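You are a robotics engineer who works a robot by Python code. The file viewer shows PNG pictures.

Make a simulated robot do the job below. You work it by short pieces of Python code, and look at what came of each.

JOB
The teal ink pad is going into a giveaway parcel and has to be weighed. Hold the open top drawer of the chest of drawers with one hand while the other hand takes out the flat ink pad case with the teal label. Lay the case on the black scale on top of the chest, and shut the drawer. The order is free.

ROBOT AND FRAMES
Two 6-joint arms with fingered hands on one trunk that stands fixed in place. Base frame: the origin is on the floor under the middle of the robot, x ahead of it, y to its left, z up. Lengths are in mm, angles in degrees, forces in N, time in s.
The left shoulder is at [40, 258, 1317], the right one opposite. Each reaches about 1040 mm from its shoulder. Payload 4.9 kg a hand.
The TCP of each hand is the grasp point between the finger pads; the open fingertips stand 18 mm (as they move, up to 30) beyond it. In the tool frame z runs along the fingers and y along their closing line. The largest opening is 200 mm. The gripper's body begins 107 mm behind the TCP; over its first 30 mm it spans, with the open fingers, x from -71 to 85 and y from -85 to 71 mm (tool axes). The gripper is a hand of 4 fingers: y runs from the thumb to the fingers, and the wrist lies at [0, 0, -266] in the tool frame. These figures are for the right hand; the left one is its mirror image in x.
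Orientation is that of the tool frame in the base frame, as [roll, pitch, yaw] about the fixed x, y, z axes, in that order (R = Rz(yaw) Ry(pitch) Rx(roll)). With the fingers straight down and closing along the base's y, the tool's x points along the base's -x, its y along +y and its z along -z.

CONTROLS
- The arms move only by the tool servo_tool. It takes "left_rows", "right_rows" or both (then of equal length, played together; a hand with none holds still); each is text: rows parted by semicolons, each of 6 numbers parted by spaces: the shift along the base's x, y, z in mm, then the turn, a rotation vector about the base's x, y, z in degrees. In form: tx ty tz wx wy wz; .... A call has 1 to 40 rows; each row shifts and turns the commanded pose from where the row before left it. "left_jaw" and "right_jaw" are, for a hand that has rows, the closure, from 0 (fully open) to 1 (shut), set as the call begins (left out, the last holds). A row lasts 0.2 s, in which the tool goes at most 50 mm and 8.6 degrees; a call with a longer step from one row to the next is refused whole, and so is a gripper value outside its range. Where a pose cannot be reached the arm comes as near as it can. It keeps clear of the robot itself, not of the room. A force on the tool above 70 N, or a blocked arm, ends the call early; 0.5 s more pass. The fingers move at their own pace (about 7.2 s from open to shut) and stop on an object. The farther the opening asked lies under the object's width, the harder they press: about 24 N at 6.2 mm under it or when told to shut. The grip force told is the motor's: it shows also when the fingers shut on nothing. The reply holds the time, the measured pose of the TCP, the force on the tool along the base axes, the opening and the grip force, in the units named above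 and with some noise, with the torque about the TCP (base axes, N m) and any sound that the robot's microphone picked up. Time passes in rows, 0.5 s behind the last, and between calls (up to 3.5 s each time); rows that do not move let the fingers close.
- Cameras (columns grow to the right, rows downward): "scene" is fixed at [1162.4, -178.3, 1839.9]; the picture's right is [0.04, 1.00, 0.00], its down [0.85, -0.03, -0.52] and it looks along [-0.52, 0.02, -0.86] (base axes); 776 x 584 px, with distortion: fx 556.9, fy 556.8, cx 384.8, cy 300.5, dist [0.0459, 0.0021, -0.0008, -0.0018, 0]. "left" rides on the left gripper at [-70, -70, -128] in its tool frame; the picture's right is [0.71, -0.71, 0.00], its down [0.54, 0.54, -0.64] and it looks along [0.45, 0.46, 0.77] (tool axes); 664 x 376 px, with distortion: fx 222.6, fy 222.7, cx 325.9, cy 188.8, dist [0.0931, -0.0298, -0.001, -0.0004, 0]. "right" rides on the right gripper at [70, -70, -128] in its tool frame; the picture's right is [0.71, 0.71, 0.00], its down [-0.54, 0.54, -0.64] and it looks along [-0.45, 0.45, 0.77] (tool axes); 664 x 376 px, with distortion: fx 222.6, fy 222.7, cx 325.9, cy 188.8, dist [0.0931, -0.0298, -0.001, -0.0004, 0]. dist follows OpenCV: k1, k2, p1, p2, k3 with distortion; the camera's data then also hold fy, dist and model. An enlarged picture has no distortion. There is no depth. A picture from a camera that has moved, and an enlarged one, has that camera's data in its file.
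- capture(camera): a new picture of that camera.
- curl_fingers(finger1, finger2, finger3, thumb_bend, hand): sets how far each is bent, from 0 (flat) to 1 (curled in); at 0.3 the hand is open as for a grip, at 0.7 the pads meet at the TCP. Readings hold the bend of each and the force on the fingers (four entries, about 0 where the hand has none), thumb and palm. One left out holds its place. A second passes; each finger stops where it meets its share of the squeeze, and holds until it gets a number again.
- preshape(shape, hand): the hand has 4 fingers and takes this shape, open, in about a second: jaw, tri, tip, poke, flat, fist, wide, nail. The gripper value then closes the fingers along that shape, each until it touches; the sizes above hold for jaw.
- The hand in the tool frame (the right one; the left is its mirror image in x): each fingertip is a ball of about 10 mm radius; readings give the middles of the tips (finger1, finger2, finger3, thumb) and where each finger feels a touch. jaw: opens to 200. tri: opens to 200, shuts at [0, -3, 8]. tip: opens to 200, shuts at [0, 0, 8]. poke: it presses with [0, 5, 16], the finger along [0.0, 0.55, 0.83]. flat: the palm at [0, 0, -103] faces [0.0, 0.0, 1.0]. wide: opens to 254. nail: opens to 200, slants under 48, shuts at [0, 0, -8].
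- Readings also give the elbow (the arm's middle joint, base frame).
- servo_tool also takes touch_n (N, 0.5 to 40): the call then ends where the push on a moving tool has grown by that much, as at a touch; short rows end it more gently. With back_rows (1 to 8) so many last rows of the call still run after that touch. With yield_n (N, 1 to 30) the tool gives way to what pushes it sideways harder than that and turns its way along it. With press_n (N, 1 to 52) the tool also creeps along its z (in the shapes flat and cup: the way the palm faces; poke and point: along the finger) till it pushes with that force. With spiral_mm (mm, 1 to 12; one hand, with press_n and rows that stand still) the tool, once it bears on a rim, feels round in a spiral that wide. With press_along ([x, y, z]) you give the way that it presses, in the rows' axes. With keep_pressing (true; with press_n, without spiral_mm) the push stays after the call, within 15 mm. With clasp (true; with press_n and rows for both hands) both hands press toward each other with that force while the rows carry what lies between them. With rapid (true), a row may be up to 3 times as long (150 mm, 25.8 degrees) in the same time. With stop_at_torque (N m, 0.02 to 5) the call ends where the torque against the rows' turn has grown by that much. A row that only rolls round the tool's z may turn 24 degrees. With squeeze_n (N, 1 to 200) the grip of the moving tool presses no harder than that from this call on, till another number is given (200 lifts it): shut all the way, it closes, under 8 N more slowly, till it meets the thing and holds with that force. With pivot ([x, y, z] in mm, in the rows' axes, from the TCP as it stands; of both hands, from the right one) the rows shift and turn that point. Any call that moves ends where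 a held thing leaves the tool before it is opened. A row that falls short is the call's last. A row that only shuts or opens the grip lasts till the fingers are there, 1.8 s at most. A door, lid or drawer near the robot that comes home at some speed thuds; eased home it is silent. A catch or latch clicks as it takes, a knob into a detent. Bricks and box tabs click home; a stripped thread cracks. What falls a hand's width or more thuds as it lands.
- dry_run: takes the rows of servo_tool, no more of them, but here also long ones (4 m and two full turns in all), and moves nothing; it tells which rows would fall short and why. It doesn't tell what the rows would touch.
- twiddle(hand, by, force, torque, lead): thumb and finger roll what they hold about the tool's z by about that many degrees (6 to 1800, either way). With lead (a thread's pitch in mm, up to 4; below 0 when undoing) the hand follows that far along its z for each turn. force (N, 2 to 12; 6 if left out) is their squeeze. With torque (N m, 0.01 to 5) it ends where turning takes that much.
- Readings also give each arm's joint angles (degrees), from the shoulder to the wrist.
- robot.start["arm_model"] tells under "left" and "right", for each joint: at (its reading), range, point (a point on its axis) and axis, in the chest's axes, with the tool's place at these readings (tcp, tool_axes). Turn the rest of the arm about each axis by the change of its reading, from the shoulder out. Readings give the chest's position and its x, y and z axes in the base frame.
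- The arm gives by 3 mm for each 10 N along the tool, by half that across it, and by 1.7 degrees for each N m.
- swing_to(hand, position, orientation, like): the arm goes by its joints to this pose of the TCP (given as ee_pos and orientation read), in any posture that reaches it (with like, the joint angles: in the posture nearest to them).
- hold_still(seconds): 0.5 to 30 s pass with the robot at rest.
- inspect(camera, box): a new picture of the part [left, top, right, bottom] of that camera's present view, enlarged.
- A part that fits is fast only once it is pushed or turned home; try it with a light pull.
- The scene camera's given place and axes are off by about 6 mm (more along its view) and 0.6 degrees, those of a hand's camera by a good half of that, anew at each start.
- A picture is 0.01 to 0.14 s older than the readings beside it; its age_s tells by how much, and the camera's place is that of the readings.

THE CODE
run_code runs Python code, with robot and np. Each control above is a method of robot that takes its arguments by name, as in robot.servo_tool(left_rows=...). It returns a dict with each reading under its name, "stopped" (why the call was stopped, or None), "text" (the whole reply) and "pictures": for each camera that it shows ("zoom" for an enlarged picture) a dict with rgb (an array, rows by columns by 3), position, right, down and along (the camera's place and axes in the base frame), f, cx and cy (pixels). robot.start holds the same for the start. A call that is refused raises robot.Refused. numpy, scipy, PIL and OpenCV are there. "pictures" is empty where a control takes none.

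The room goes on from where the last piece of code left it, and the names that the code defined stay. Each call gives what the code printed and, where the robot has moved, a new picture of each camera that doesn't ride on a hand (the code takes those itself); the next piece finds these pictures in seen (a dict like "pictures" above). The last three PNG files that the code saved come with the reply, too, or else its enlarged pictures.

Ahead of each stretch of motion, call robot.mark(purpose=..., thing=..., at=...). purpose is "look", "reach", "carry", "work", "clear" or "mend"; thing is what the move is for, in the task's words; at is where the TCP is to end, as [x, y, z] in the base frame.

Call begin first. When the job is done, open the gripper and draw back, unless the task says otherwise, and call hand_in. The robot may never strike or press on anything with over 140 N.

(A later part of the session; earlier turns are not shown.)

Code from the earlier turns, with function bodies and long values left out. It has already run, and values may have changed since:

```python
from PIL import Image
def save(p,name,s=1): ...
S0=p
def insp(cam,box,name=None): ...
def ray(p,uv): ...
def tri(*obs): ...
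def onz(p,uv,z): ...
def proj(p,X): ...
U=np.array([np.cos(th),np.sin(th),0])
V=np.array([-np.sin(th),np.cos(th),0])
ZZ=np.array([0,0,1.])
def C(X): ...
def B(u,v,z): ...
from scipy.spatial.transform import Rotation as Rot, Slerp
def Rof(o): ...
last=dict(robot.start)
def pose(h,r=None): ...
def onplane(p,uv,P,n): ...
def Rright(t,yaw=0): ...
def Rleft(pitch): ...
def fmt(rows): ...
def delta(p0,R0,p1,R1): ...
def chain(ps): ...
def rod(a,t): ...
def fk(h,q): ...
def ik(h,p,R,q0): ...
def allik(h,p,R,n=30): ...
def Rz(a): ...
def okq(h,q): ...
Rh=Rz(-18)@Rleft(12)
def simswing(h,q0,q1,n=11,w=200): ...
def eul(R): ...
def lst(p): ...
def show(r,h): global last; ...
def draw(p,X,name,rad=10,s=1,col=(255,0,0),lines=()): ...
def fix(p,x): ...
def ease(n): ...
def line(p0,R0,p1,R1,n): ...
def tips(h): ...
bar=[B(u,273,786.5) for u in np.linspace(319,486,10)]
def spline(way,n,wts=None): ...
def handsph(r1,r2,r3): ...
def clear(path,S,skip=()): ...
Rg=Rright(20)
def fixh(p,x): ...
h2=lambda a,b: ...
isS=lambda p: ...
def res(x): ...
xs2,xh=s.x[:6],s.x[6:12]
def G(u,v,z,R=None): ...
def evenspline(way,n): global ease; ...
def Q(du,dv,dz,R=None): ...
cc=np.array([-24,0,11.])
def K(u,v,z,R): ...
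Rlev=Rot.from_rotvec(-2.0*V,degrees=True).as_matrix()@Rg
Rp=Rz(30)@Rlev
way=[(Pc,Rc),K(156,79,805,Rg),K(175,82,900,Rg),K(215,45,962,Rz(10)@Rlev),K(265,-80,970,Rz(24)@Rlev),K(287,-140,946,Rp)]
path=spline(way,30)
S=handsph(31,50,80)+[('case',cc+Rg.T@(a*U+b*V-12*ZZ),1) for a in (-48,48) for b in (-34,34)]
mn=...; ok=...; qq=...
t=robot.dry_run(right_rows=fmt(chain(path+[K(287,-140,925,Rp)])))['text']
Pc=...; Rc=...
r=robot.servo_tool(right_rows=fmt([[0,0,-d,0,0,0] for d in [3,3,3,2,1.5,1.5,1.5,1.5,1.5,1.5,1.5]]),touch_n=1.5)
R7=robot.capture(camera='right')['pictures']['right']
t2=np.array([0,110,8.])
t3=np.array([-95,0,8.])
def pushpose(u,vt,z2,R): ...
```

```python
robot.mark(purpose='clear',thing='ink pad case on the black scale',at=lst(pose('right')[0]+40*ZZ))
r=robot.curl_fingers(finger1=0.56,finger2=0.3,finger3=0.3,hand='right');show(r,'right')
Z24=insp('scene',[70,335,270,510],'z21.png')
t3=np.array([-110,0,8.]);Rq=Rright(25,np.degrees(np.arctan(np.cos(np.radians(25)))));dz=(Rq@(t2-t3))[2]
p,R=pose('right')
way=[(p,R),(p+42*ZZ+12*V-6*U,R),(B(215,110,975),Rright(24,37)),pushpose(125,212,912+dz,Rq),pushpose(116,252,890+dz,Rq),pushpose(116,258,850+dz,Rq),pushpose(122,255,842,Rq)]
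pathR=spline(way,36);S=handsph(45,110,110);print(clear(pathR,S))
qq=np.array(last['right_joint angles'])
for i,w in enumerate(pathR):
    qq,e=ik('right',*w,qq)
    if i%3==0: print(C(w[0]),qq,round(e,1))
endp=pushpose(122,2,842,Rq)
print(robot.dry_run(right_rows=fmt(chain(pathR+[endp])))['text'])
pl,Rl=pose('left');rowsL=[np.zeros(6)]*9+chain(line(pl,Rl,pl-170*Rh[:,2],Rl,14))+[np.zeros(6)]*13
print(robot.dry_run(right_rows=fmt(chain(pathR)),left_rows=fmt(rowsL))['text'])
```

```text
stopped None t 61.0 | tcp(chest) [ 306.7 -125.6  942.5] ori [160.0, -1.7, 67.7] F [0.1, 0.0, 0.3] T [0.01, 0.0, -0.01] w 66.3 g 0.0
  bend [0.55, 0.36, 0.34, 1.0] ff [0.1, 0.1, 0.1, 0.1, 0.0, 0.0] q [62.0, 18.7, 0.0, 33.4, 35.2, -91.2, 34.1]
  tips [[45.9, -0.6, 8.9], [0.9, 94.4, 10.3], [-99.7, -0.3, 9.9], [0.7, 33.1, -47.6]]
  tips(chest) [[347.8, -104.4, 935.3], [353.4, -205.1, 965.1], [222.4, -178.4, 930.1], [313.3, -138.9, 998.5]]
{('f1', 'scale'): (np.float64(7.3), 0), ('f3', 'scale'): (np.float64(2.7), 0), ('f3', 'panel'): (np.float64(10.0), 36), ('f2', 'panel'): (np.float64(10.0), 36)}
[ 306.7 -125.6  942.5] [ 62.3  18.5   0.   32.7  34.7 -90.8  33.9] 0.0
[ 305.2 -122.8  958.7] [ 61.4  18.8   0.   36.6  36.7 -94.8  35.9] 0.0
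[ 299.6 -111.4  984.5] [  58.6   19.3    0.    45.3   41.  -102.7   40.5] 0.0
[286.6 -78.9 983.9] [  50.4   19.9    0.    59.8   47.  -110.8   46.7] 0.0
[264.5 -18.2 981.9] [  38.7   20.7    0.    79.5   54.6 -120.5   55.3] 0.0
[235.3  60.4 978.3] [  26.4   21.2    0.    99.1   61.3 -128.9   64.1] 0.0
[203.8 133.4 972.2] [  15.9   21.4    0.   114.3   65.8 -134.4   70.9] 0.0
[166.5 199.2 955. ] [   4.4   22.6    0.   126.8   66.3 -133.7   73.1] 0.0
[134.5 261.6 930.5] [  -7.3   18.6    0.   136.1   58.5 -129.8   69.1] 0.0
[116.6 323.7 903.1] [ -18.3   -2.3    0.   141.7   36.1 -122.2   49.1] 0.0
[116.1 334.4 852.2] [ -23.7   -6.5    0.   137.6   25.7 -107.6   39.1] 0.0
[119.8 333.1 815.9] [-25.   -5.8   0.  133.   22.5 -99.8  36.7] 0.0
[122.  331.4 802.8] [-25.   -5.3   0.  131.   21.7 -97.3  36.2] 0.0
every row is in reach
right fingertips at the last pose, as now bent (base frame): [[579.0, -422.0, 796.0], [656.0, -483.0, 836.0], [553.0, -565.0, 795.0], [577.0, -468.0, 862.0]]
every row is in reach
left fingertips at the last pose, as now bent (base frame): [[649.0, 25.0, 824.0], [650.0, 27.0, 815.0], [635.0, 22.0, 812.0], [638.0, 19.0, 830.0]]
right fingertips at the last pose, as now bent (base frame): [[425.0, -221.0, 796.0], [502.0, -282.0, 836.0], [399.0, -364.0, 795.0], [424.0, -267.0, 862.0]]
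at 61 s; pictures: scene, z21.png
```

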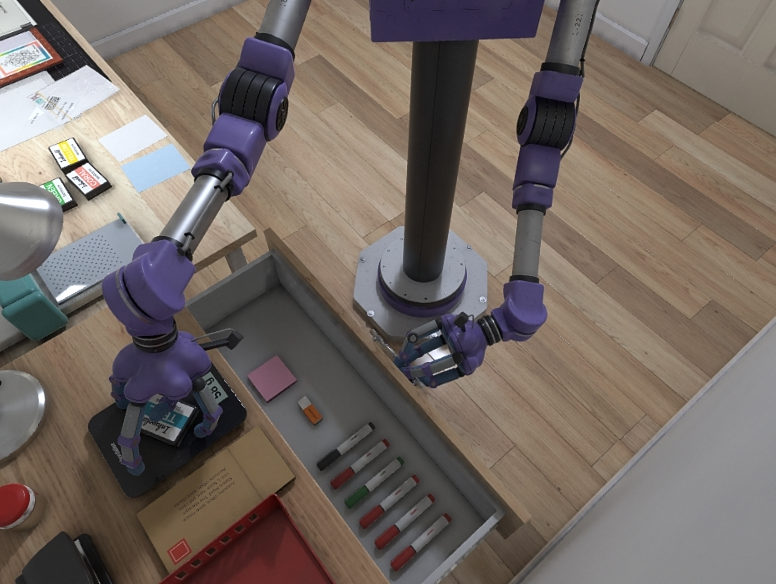

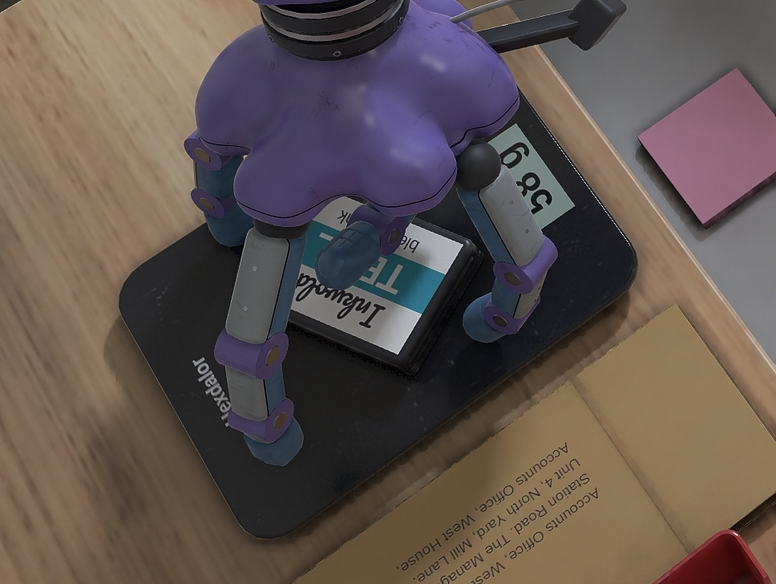

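```python
robot.mark(purpose='reach',thing='front of the open top drawer, to shut it',at=lst(pathR[-1][0]))
r=robot.servo_tool(right_rows=fmt(chain(pathR)),left_rows=fmt(rowsL),left_jaw=0.68);show(r,'right');show(r,'left')
Z25=insp('scene',[220,190,440,400]);draw(fix(Z25,xs2),tips('right'),'z21.png',lines=[bar])
R8=robot.capture(camera='right')['pictures']['right'];save(R8,'r2.png',2)
L4=robot.capture(camera='left')['pictures']['left'];draw(L4,[],'l2.png',s=2,lines=[bar])
```

```text
stopped None t 69.6 | tcp(chest) [120.7 332.8 804. ] ori [155.0, -0.1, 79.6] F [0.3, 0.2, -0.1] T [0.0, 0.01, -0.02] w 65.4 g 0.0
  bend [0.56, 0.3, 0.3, 1.0] ff [0.0, 0.0, 0.0, 0.0, 0.0, 0.0] q [-25.1, -5.3, 0.0, 131.3, 21.9, -97.5, 36.3]
  tips [[43.7, 0.6, 8.1], [0.3, 110.0, 8.3], [-110.6, 0.3, 8.4], [-0.5, 34.2, -48.3]]
  tips(chest) [[155.8, 359.2, 797.0], [190.2, 256.5, 843.0], [41.4, 255.7, 796.3], [127.4, 324.5, 862.2]]
stopped None t 69.6 | tcp(chest) [483.3 425.7 823. ] ori [-107.2, 43.7, -172.6] F [-0.3, -0.5, 0.4] T [0.02, 0.04, -0.01] w 64.9 g 0.0
  bend [0.57, 0.57, 0.57, 0.57] ff [0.0, 0.0, 0.0, 0.1, 0.0, 0.0] q [14.9, 1.6, 0.0, 67.5, 105.1, -83.2, 65.2]
  tips [[-42.7, -0.2, 9.0], [-0.1, 41.6, 7.7], [42.6, -0.4, 7.9], [-0.3, -41.9, 8.5]]
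  tips(chest) [[507.2, 401.9, 850.7], [511.0, 415.4, 792.7], [454.0, 433.8, 792.2], [450.8, 420.8, 850.3]]
at 70 s; pictures: scene, z21.png, r2.png, l2.png
```

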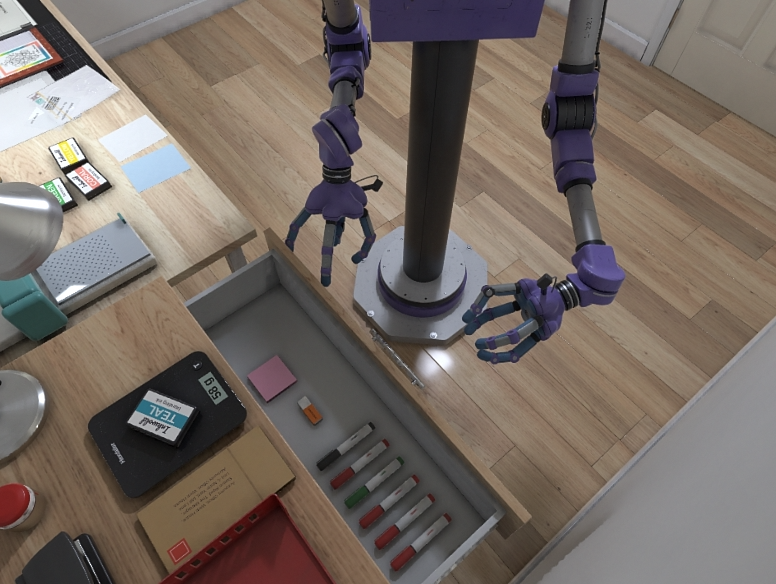

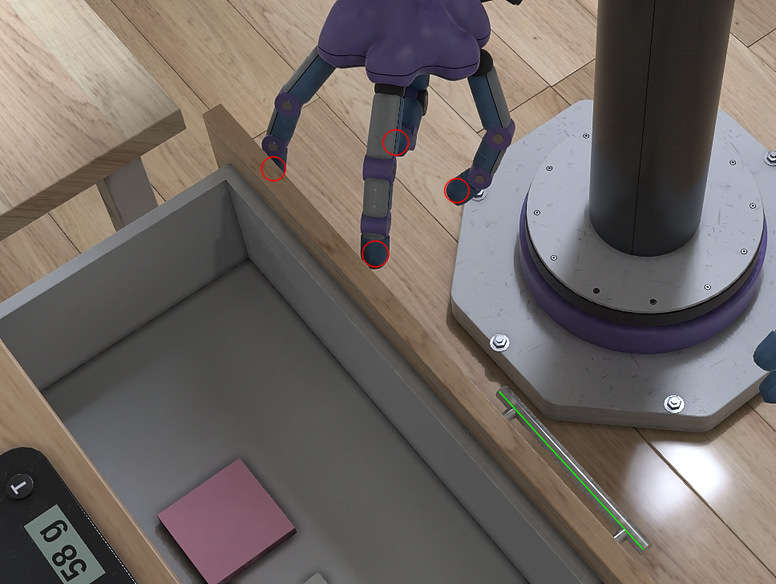

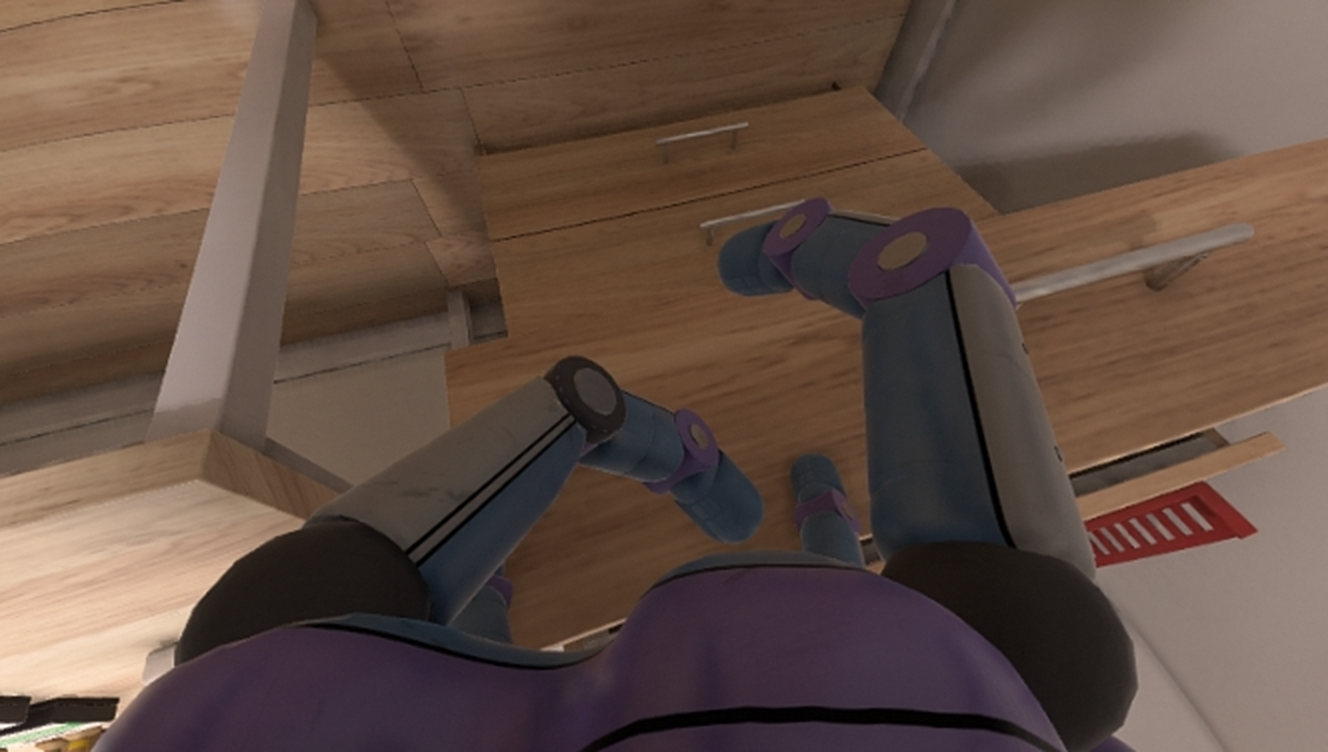

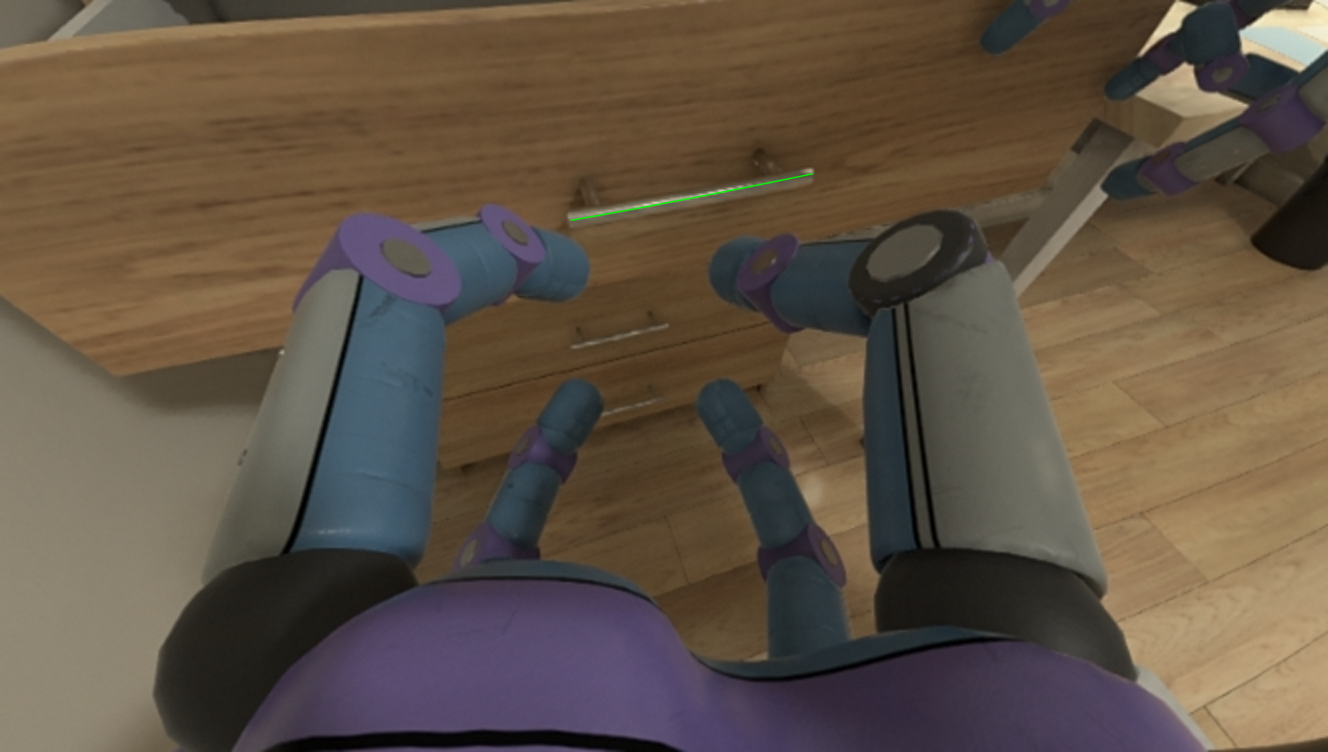

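```python
p,R=pose('right')
robot.mark(purpose='work',thing='push the top drawer shut',at=lst(p-250*V))
r=robot.servo_tool(right_rows=fmt(chain(line(p,R,p-222*V,R,26))));show(r,'right');print([l for l in r['text'].split('\n') if 'sound' in l or 'touch' in l])
Z25=insp('scene',[140,250,440,584]);draw(fix(Z25,xs2),tips('right'),'z21.png')
L4=robot.capture(camera='left')['pictures']['left'];draw(L4,[],'l2.png',s=2)
R8=robot.capture(camera='right')['pictures']['right'];save(R8,'r2.png',2)
```

```text
stopped None t 75.2 | tcp(chest) [123.1 115.5 804. ] ori [155.4, -0.6, 79.7] F [-6.3, 11.1, -0.1] T [0.07, 0.05, 0.01] w 67.4 g 6.7
  bend [0.56, 0.29, 0.29, 1.0] ff [0.0, 6.2, 6.0, 0.1, 0.0, 0.1] q [-5.6, 34.9, 0.0, 107.7, 53.8, -90.3, 47.6]
  tips [[43.7, 0.6, 8.1], [-1.8, 112.3, 7.5], [-111.0, 2.3, 6.5], [0.7, 33.6, -51.5]]
  tips(chest) [[158.1, 142.1, 797.3], [192.2, 36.2, 843.9], [44.2, 37.3, 797.9], [129.2, 108.8, 864.8]]
['right_touch: [-, [-7.0, 120.5, 14.6], [-120.3, 8.0, 14.8], -]']
at 75 s; pictures: scene, z21.png, l2.png, r2.png
```

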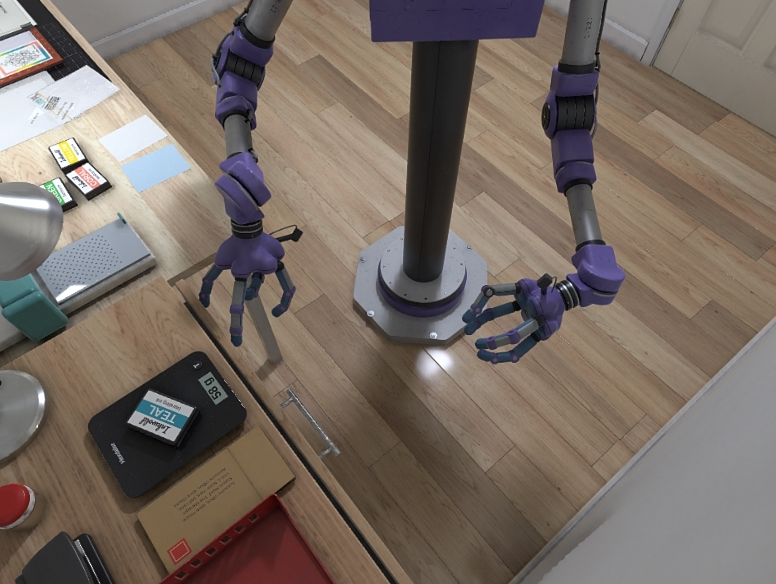

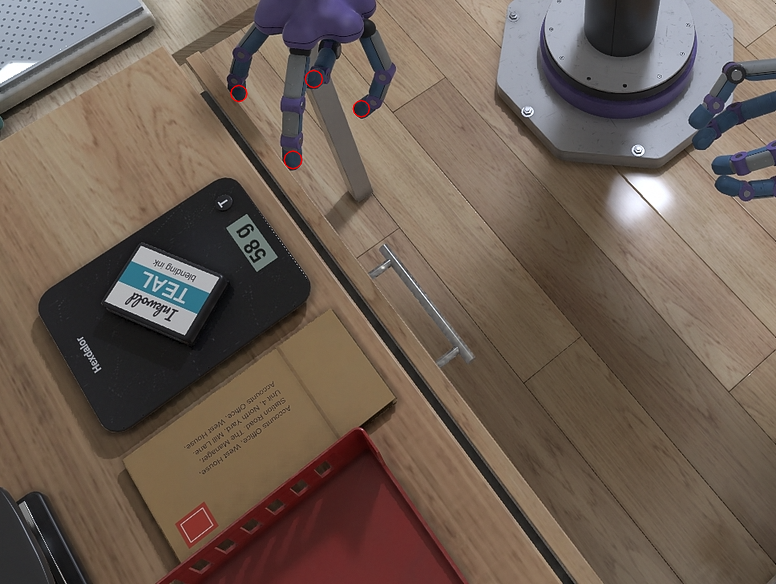

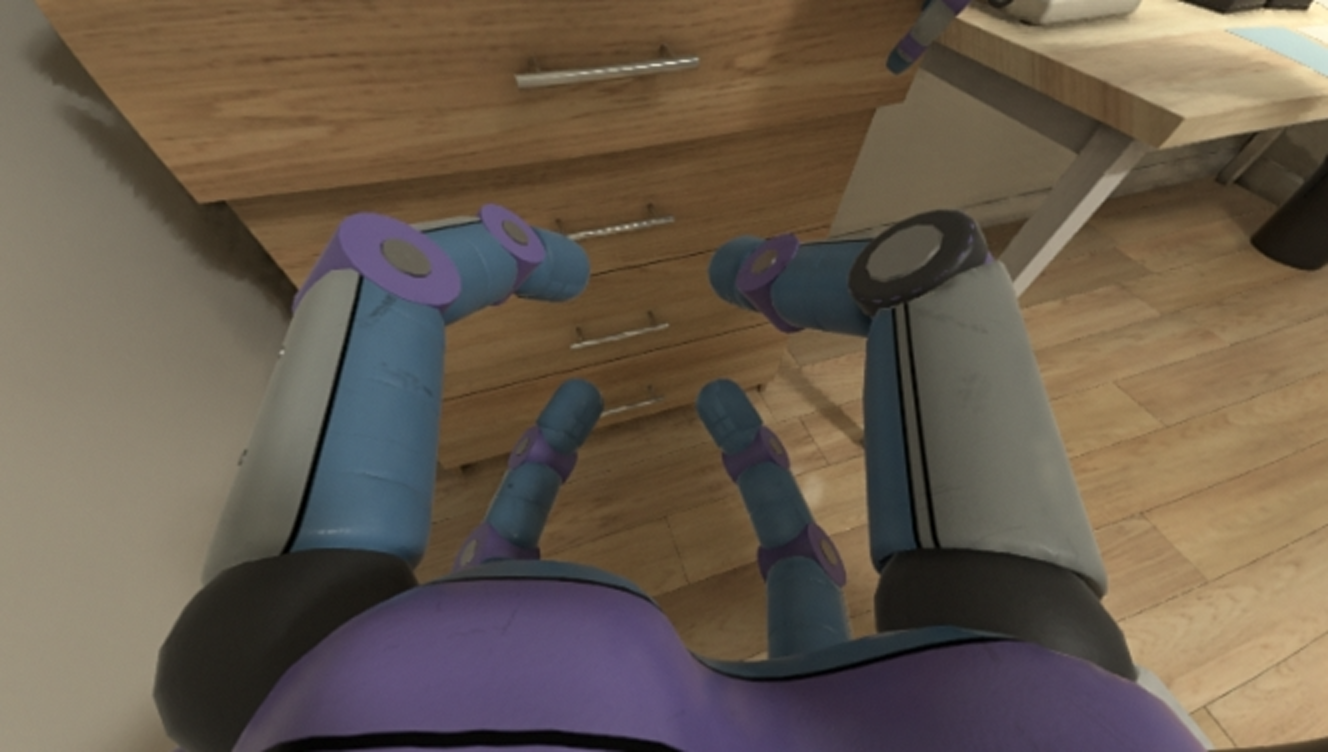

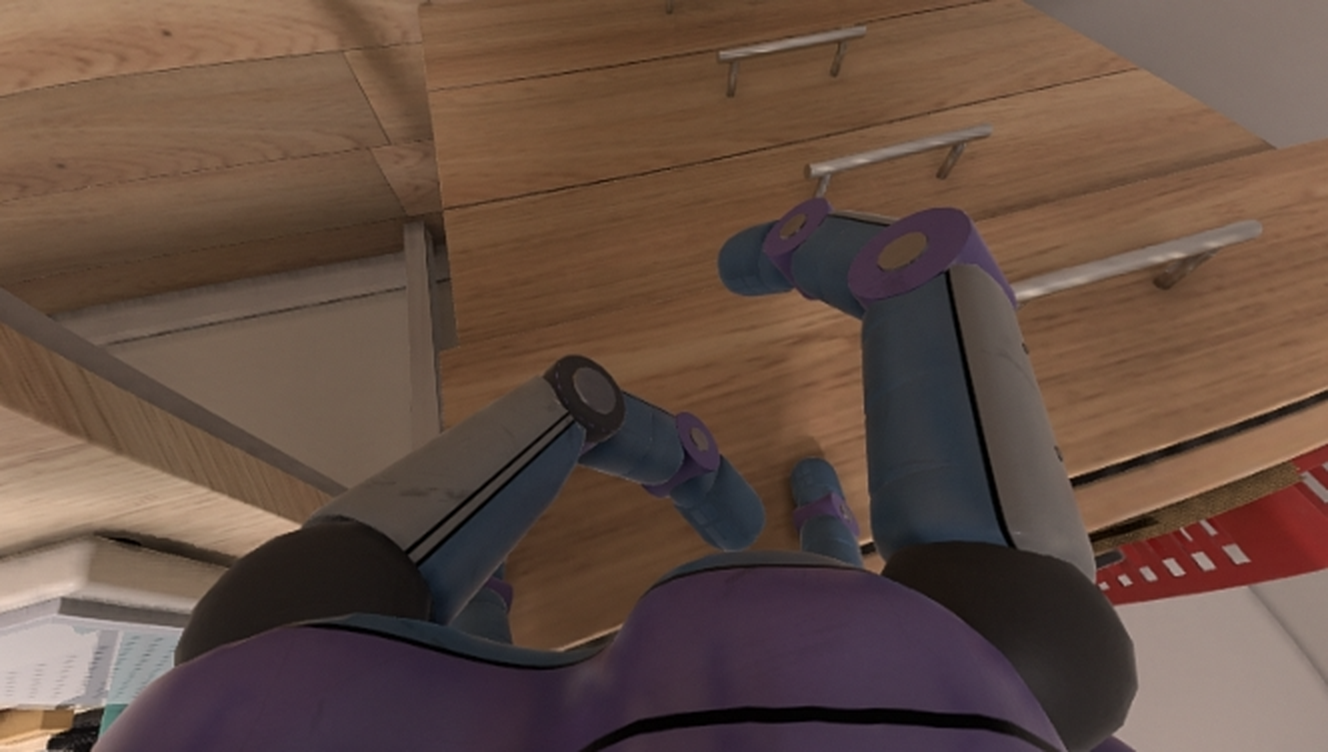

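```python
R8h=fixh(R8,xh)
for n,a,b in [('top handle far',(1258,228),(516,80)),('2nd handle near',(809,171),(674,219)),('3rd near',(720,56),(668,325)),('3rd far',(865,31),(571,346)),('top front lower corner',(440,351),(905,101))]:
    X,e=tri((R8h,h2(*a)),(L4,h2(*b)));print(n,C(X),e)
p,R=pose('right')
for d in (30,40,45): print(d,clear([(p-d*V,R)],handsph(45,110,110)))
Z26=insp('scene',[150,255,290,375],'z21.png')
```

```text
top handle far [487.9  65.2 789.8] [0.5, 0.5]
2nd handle near [320.6  21.2 600. ] [0.5, 0.5]
3rd near [322.4  21.2 398.7] [1.0, 1.0]
3rd far [489.6  20.6 401.7] [1.5, 1.5]
top front lower corner [ 14.2  17.9 694.3] [0.1, 0.1]
30 {('f2', 'top'): (np.float64(13.3), 0), ('f3', 'side'): (np.float64(-6.0), 0), ('cam', 'panel'): (np.float64(7.7), 0), ('th', 'side'): (np.float64(15.6), 0)}
40 {('f2', 'top'): (np.float64(4.1), 0), ('f3', 'side'): (np.float64(-6.0), 0), ('cam', 'panel'): (np.float64(7.7), 0), ('th', 'side'): (np.float64(15.6), 0)}
45 {('f2', 'top'): (np.float64(-0.1), 0), ('f3', 'side'): (np.float64(-6.0), 0), ('f3', 'top'): (np.float64(21.1), 0), ('cam', 'panel'): (np.float64(8.5), 0), ('th', 'side'): (np.float64(15.6), 0)}
at 75 s; pictures: z21.png
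```

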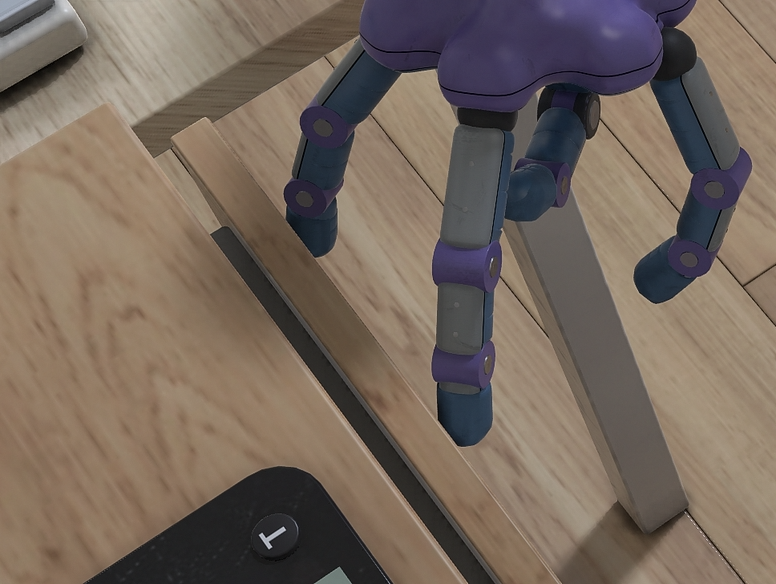

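```python
p,R=pose('right');T=tips('right');ax=T[2]-T[1];ax/=np.linalg.norm(ax)
def rp(a,d):
    M=Rot.from_rotvec(a*ax,degrees=True).as_matrix();return (T[1]+M@(p-T[1])-d*V,M@R)
S=handsph(45,110,110);cl=clear([rp(18,46)],S);print({k:v for k,v in cl.items() if k[1]=='top'},C(rp(18,46)[0]),ik('right',*rp(18,46),last['right_joint angles']))
path=[rp(18*s,33*s) for s in ease(9)]
t=robot.dry_run(right_rows=fmt(chain(path+[rp(18,56)])))['text'];print(t)
if 'every row' in t and cl.get(('f2','top'),(25,))[0]>6:
    robot.mark(purpose='work',thing='push the top drawer shut',at=lst(rp(18,45)[0]))
    r=robot.servo_tool(right_rows=fmt(chain(path)));show(r,'right')
    r=robot.servo_tool(right_rows=fmt([np.r_[-2*V,0,0,0]]*12),touch_n=9);show(r,'right');print([l for l in r['text'].split('\n') if 'sound' in l or 'touch' in l])
    Z25=insp('scene',[140,250,440,584],'z21.png')
    L5=robot.capture(camera='left')['pictures']['left'];save(L5,'l2.png',2)
    R9=robot.capture(camera='right')['pictures']['right'];save(R9,'r2.png',2)
```

```text
{('f2', 'top'): (np.float64(7.5), 0)} [130.   60.2 781.6] (array([ -5.3,  24.9,   0. , 102.3,  22.5, -75.8,  44. ]), np.float64(5.452315680883538e-12))
every row is in reach
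right fingertips at the last pose, as now bent (base frame): [[611.0, -450.0, 768.0], [684.0, -506.0, 845.0], [567.0, -596.0, 799.0], [591.0, -476.0, 843.0]]
stopped None t 77.3 | tcp(chest) [129.6  71.6 781.1] ori [141.7, 10.5, 72.8] F [-5.5, 9.5, 0.7] T [-0.11, -0.07, -0.02] w 67.4 g 5.9
  bend [0.56, 0.28, 0.28, 1.0] ff [0.1, 5.8, 5.6, 0.0, 0.1, 0.0] q [-6.6, 23.7, 0.0, 103.8, 20.6, -75.9, 44.7]
  tips [[43.7, 0.6, 8.1], [-1.9, 112.6, 6.7], [-112.3, 2.9, 7.4], [0.7, 33.6, -51.5]]
  tips(chest) [[166.9, 91.4, 767.3], [191.3, 1.9, 844.9], [43.0, 1.6, 797.6], [136.1, 83.0, 841.2]]
stopped stopped in row 6 (right hand): the force on the tool changed by as much as was asked; the commanded pose now lies on the row's line, as far along as the tool got t 79.0 | tcp(chest) [128.5  66.5 780.7] ori [141.3, 10.7, 72.2] F [-0.5, 4.1, 0.4] T [-0.1, -0.04, -0.36] w 67.6 g 3.0
  bend [0.56, 0.3, 0.28, 1.0] ff [0.0, 0.0, 5.0, 0.1, 0.1, 0.0] q [-6.2, 23.7, 0.0, 103.1, 20.0, -75.6, 45.1]
  tips [[43.7, 0.6, 8.1], [-0.3, 110.4, 8.3], [-114.6, 4.3, 5.2], [0.7, 33.6, -51.5]]
  tips(chest) [[166.0, 85.8, 766.7], [189.9, -2.0, 842.2], [39.6, -3.3, 800.6], [135.0, 78.3, 840.7]]
['right_touch: [-, -, [-121.8, 10.6, 14.4], -]']
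at 79 s; pictures: scene, z21.png, l2.png, r2.png
```

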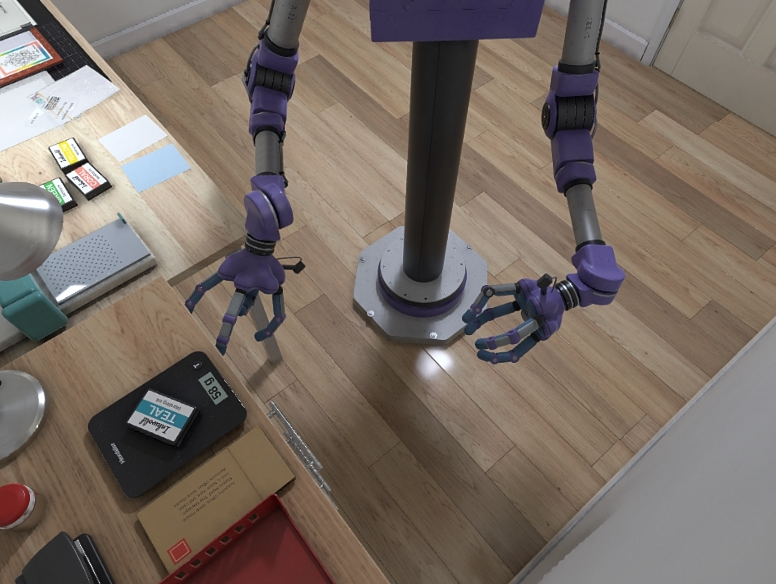

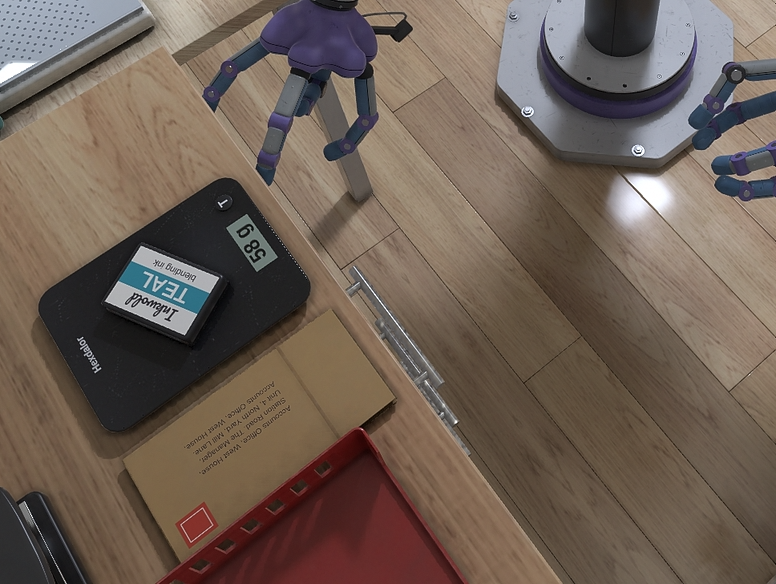

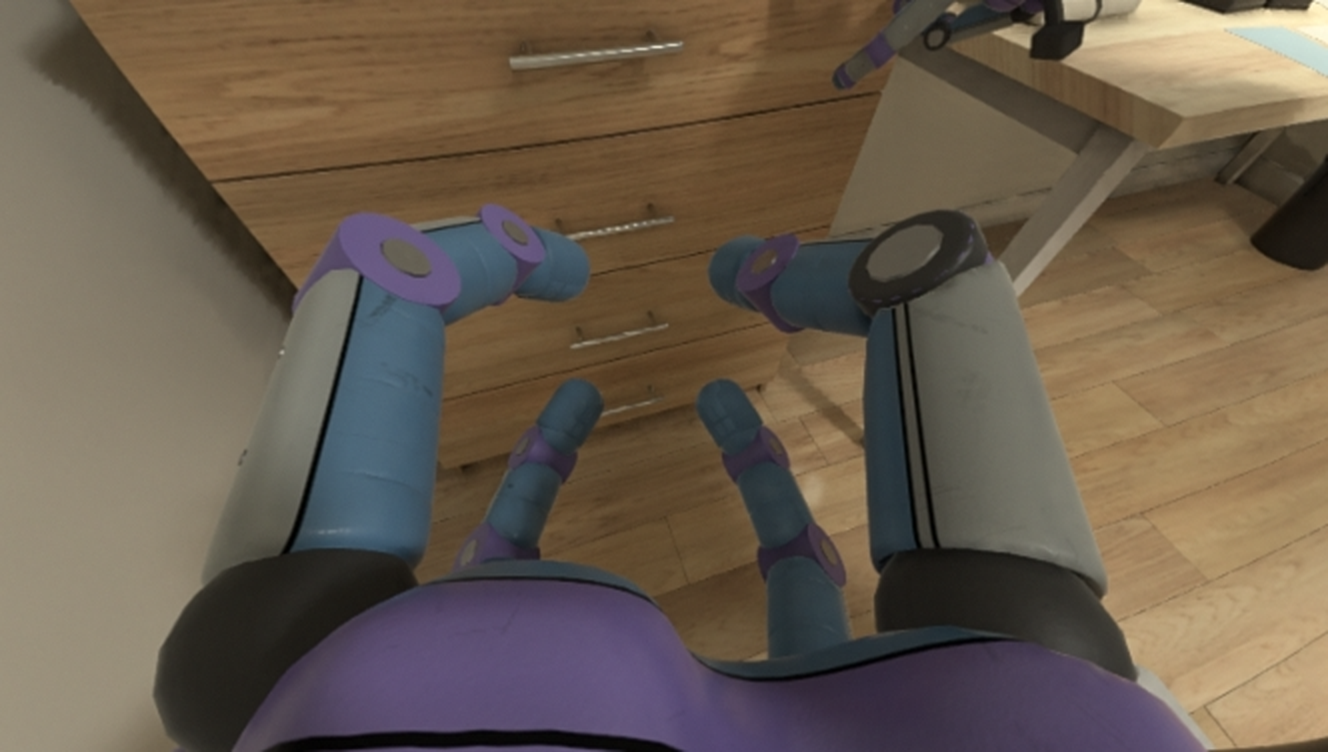

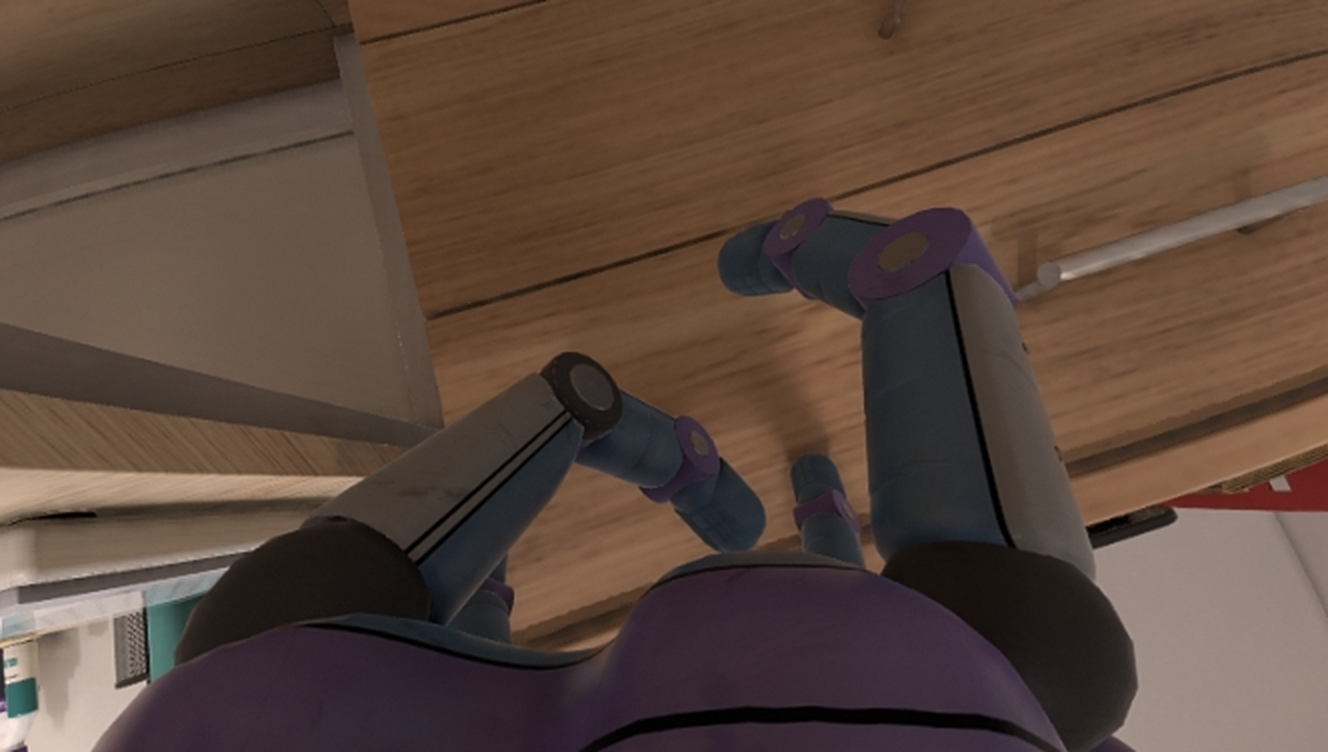

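```python
Za=insp('right',[175,135,255,185],'za.png');Zb=insp('left',[70,68,150,118],'zb.png');Zc=insp('scene',[245,390,355,510])
Zf=fix(Zc,xs2)
draw(Zf,[],'zc.png',lines=[[B(u,21,z) for u in (320,488)] for z in (789,595,401,207)])
```

```text
at 79 s; pictures: za.png, zb.png, zc.png
```

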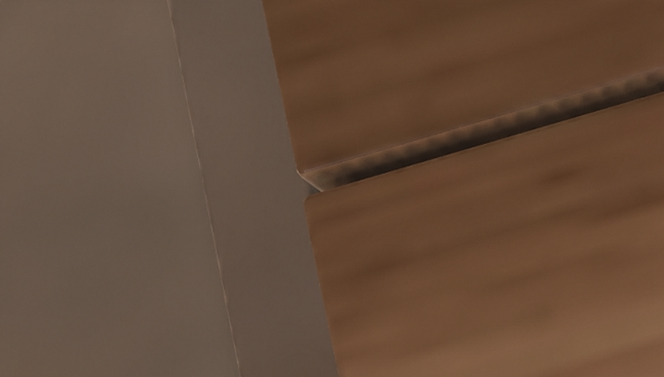

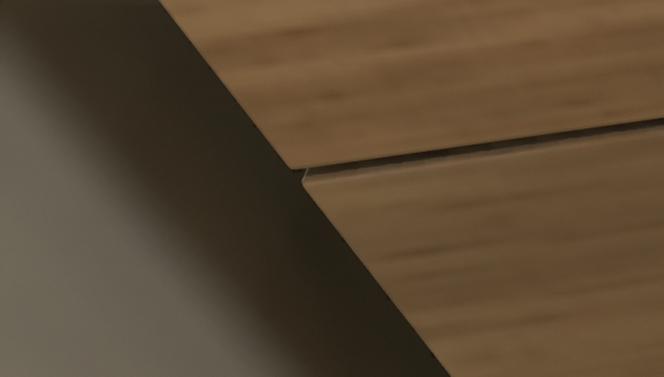

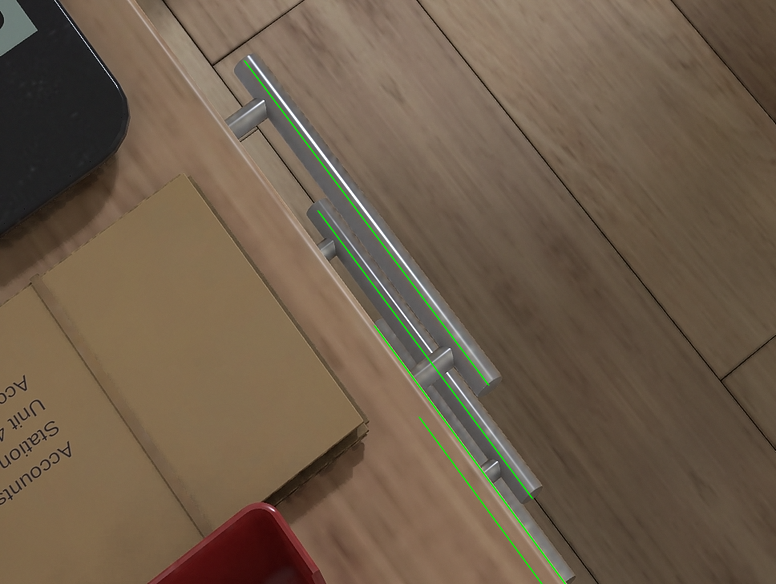

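```python
p,R=pose('right');pe=p+140*V+30*ZZ
rows=chain(line(p,R,pe,R,12));t=robot.dry_run(right_rows=fmt(rows))['text'];print(t)
if 'every row' in t:
    robot.mark(purpose='clear',thing='shut top drawer',at=lst(pe))
    r=robot.servo_tool(right_rows=fmt(rows),left_rows=fmt([np.zeros(6)]*12),right_jaw=0,left_jaw=0);show(r,'right');show(r,'left')
Za=insp('scene',[0,270,400,584],'za.png');Zb=insp('left',[70,68,150,118],'zb.png')
S9=robot.capture(camera='scene')['pictures']['scene']
Image.fromarray((0.5*S9['rgb'].astype(float)+0.5*S0['rgb']).astype(np.uint8)).save('blend.png')
```

```text
every row is in reach
right fingertips at the last pose, as now bent (base frame): [[513.0, -323.0, 798.0], [587.0, -377.0, 873.0], [470.0, -471.0, 831.0], [494.0, -349.0, 873.0]]
stopped None t 81.8 | tcp(chest) [128.1 205.4 814. ] ori [141.5, 10.7, 72.8] F [-0.6, 0.3, -0.6] T [-0.04, -0.01, -0.02] w 199.8 g 0.0
  bend [0.3, 0.3, 0.3, 0.3] ff [0.1, 0.0, 0.0, 0.0, 0.1, 0.1] q [-18.1, 5.3, 0.0, 122.1, 7.4, -83.4, 41.6]
  tips [[109.8, 0.3, 8.7], [-0.1, 109.1, 7.4], [-110.5, -0.4, 7.3], [-0.1, -110.0, 8.1]]
  tips(chest) [[218.3, 262.6, 787.1], [189.6, 138.7, 875.1], [41.1, 138.4, 828.7], [69.8, 263.4, 740.5]]
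stopped None t 81.8 | tcp(chest) [483.2 425.7 823. ] ori [-107.1, 43.6, -172.7] F [0.6, -0.2, -0.1] T [0.04, 0.01, -0.01] w 199.9 g 0.1
  bend [0.3, 0.3, 0.3, 0.3] ff [0.1, 0.0, 0.0, 0.1, 0.1, 0.1] q [14.9, 1.6, 0.0, 67.5, 105.1, -83.2, 65.2]
  tips [[-110.1, -0.2, 9.5], [0.2, 109.9, 7.9], [111.0, -0.7, 9.0], [-0.3, -110.4, 8.4]]
  tips(chest) [[549.2, 376.9, 897.0], [559.6, 410.1, 745.1], [410.4, 457.7, 745.0], [401.6, 426.2, 897.8]]
at 82 s; pictures: scene, za.png, zb.png, blend.png
```

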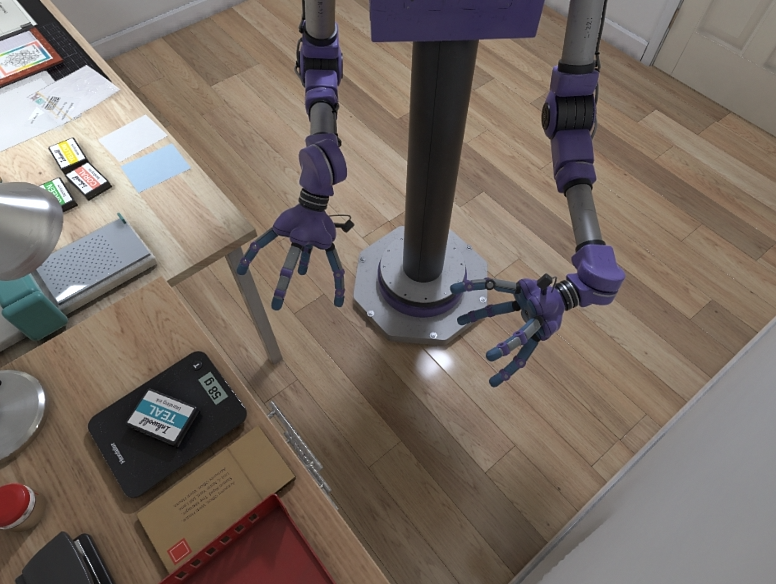

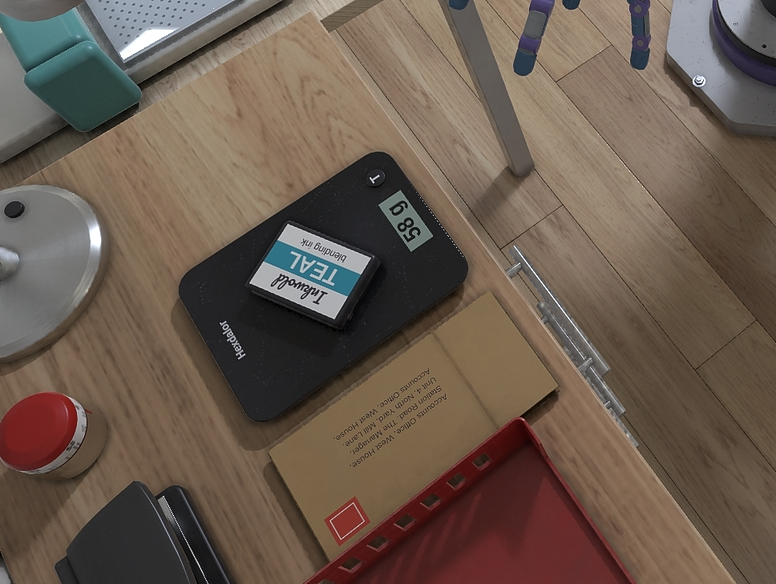

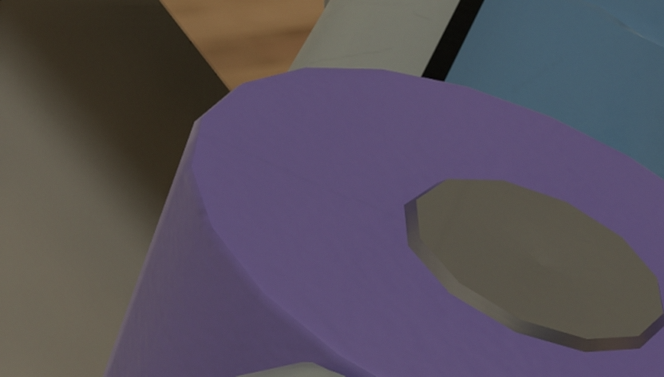

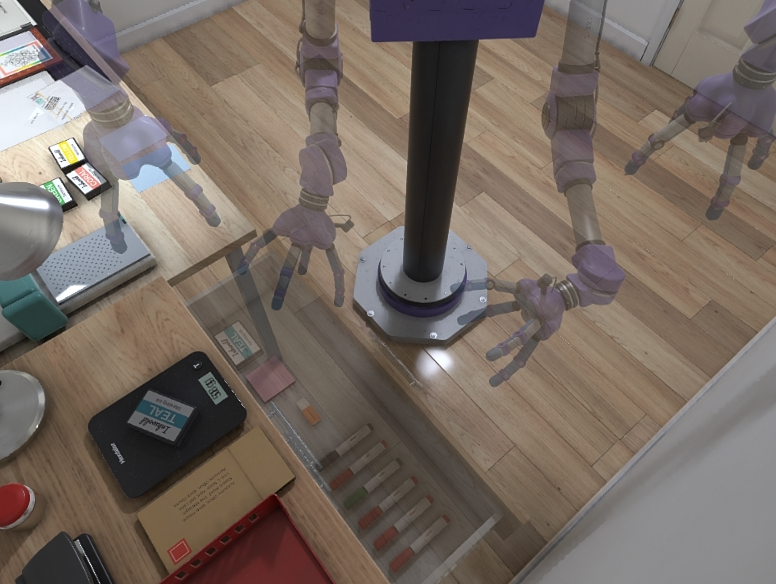

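Request:
hand_in()

```text
Handed in.
```

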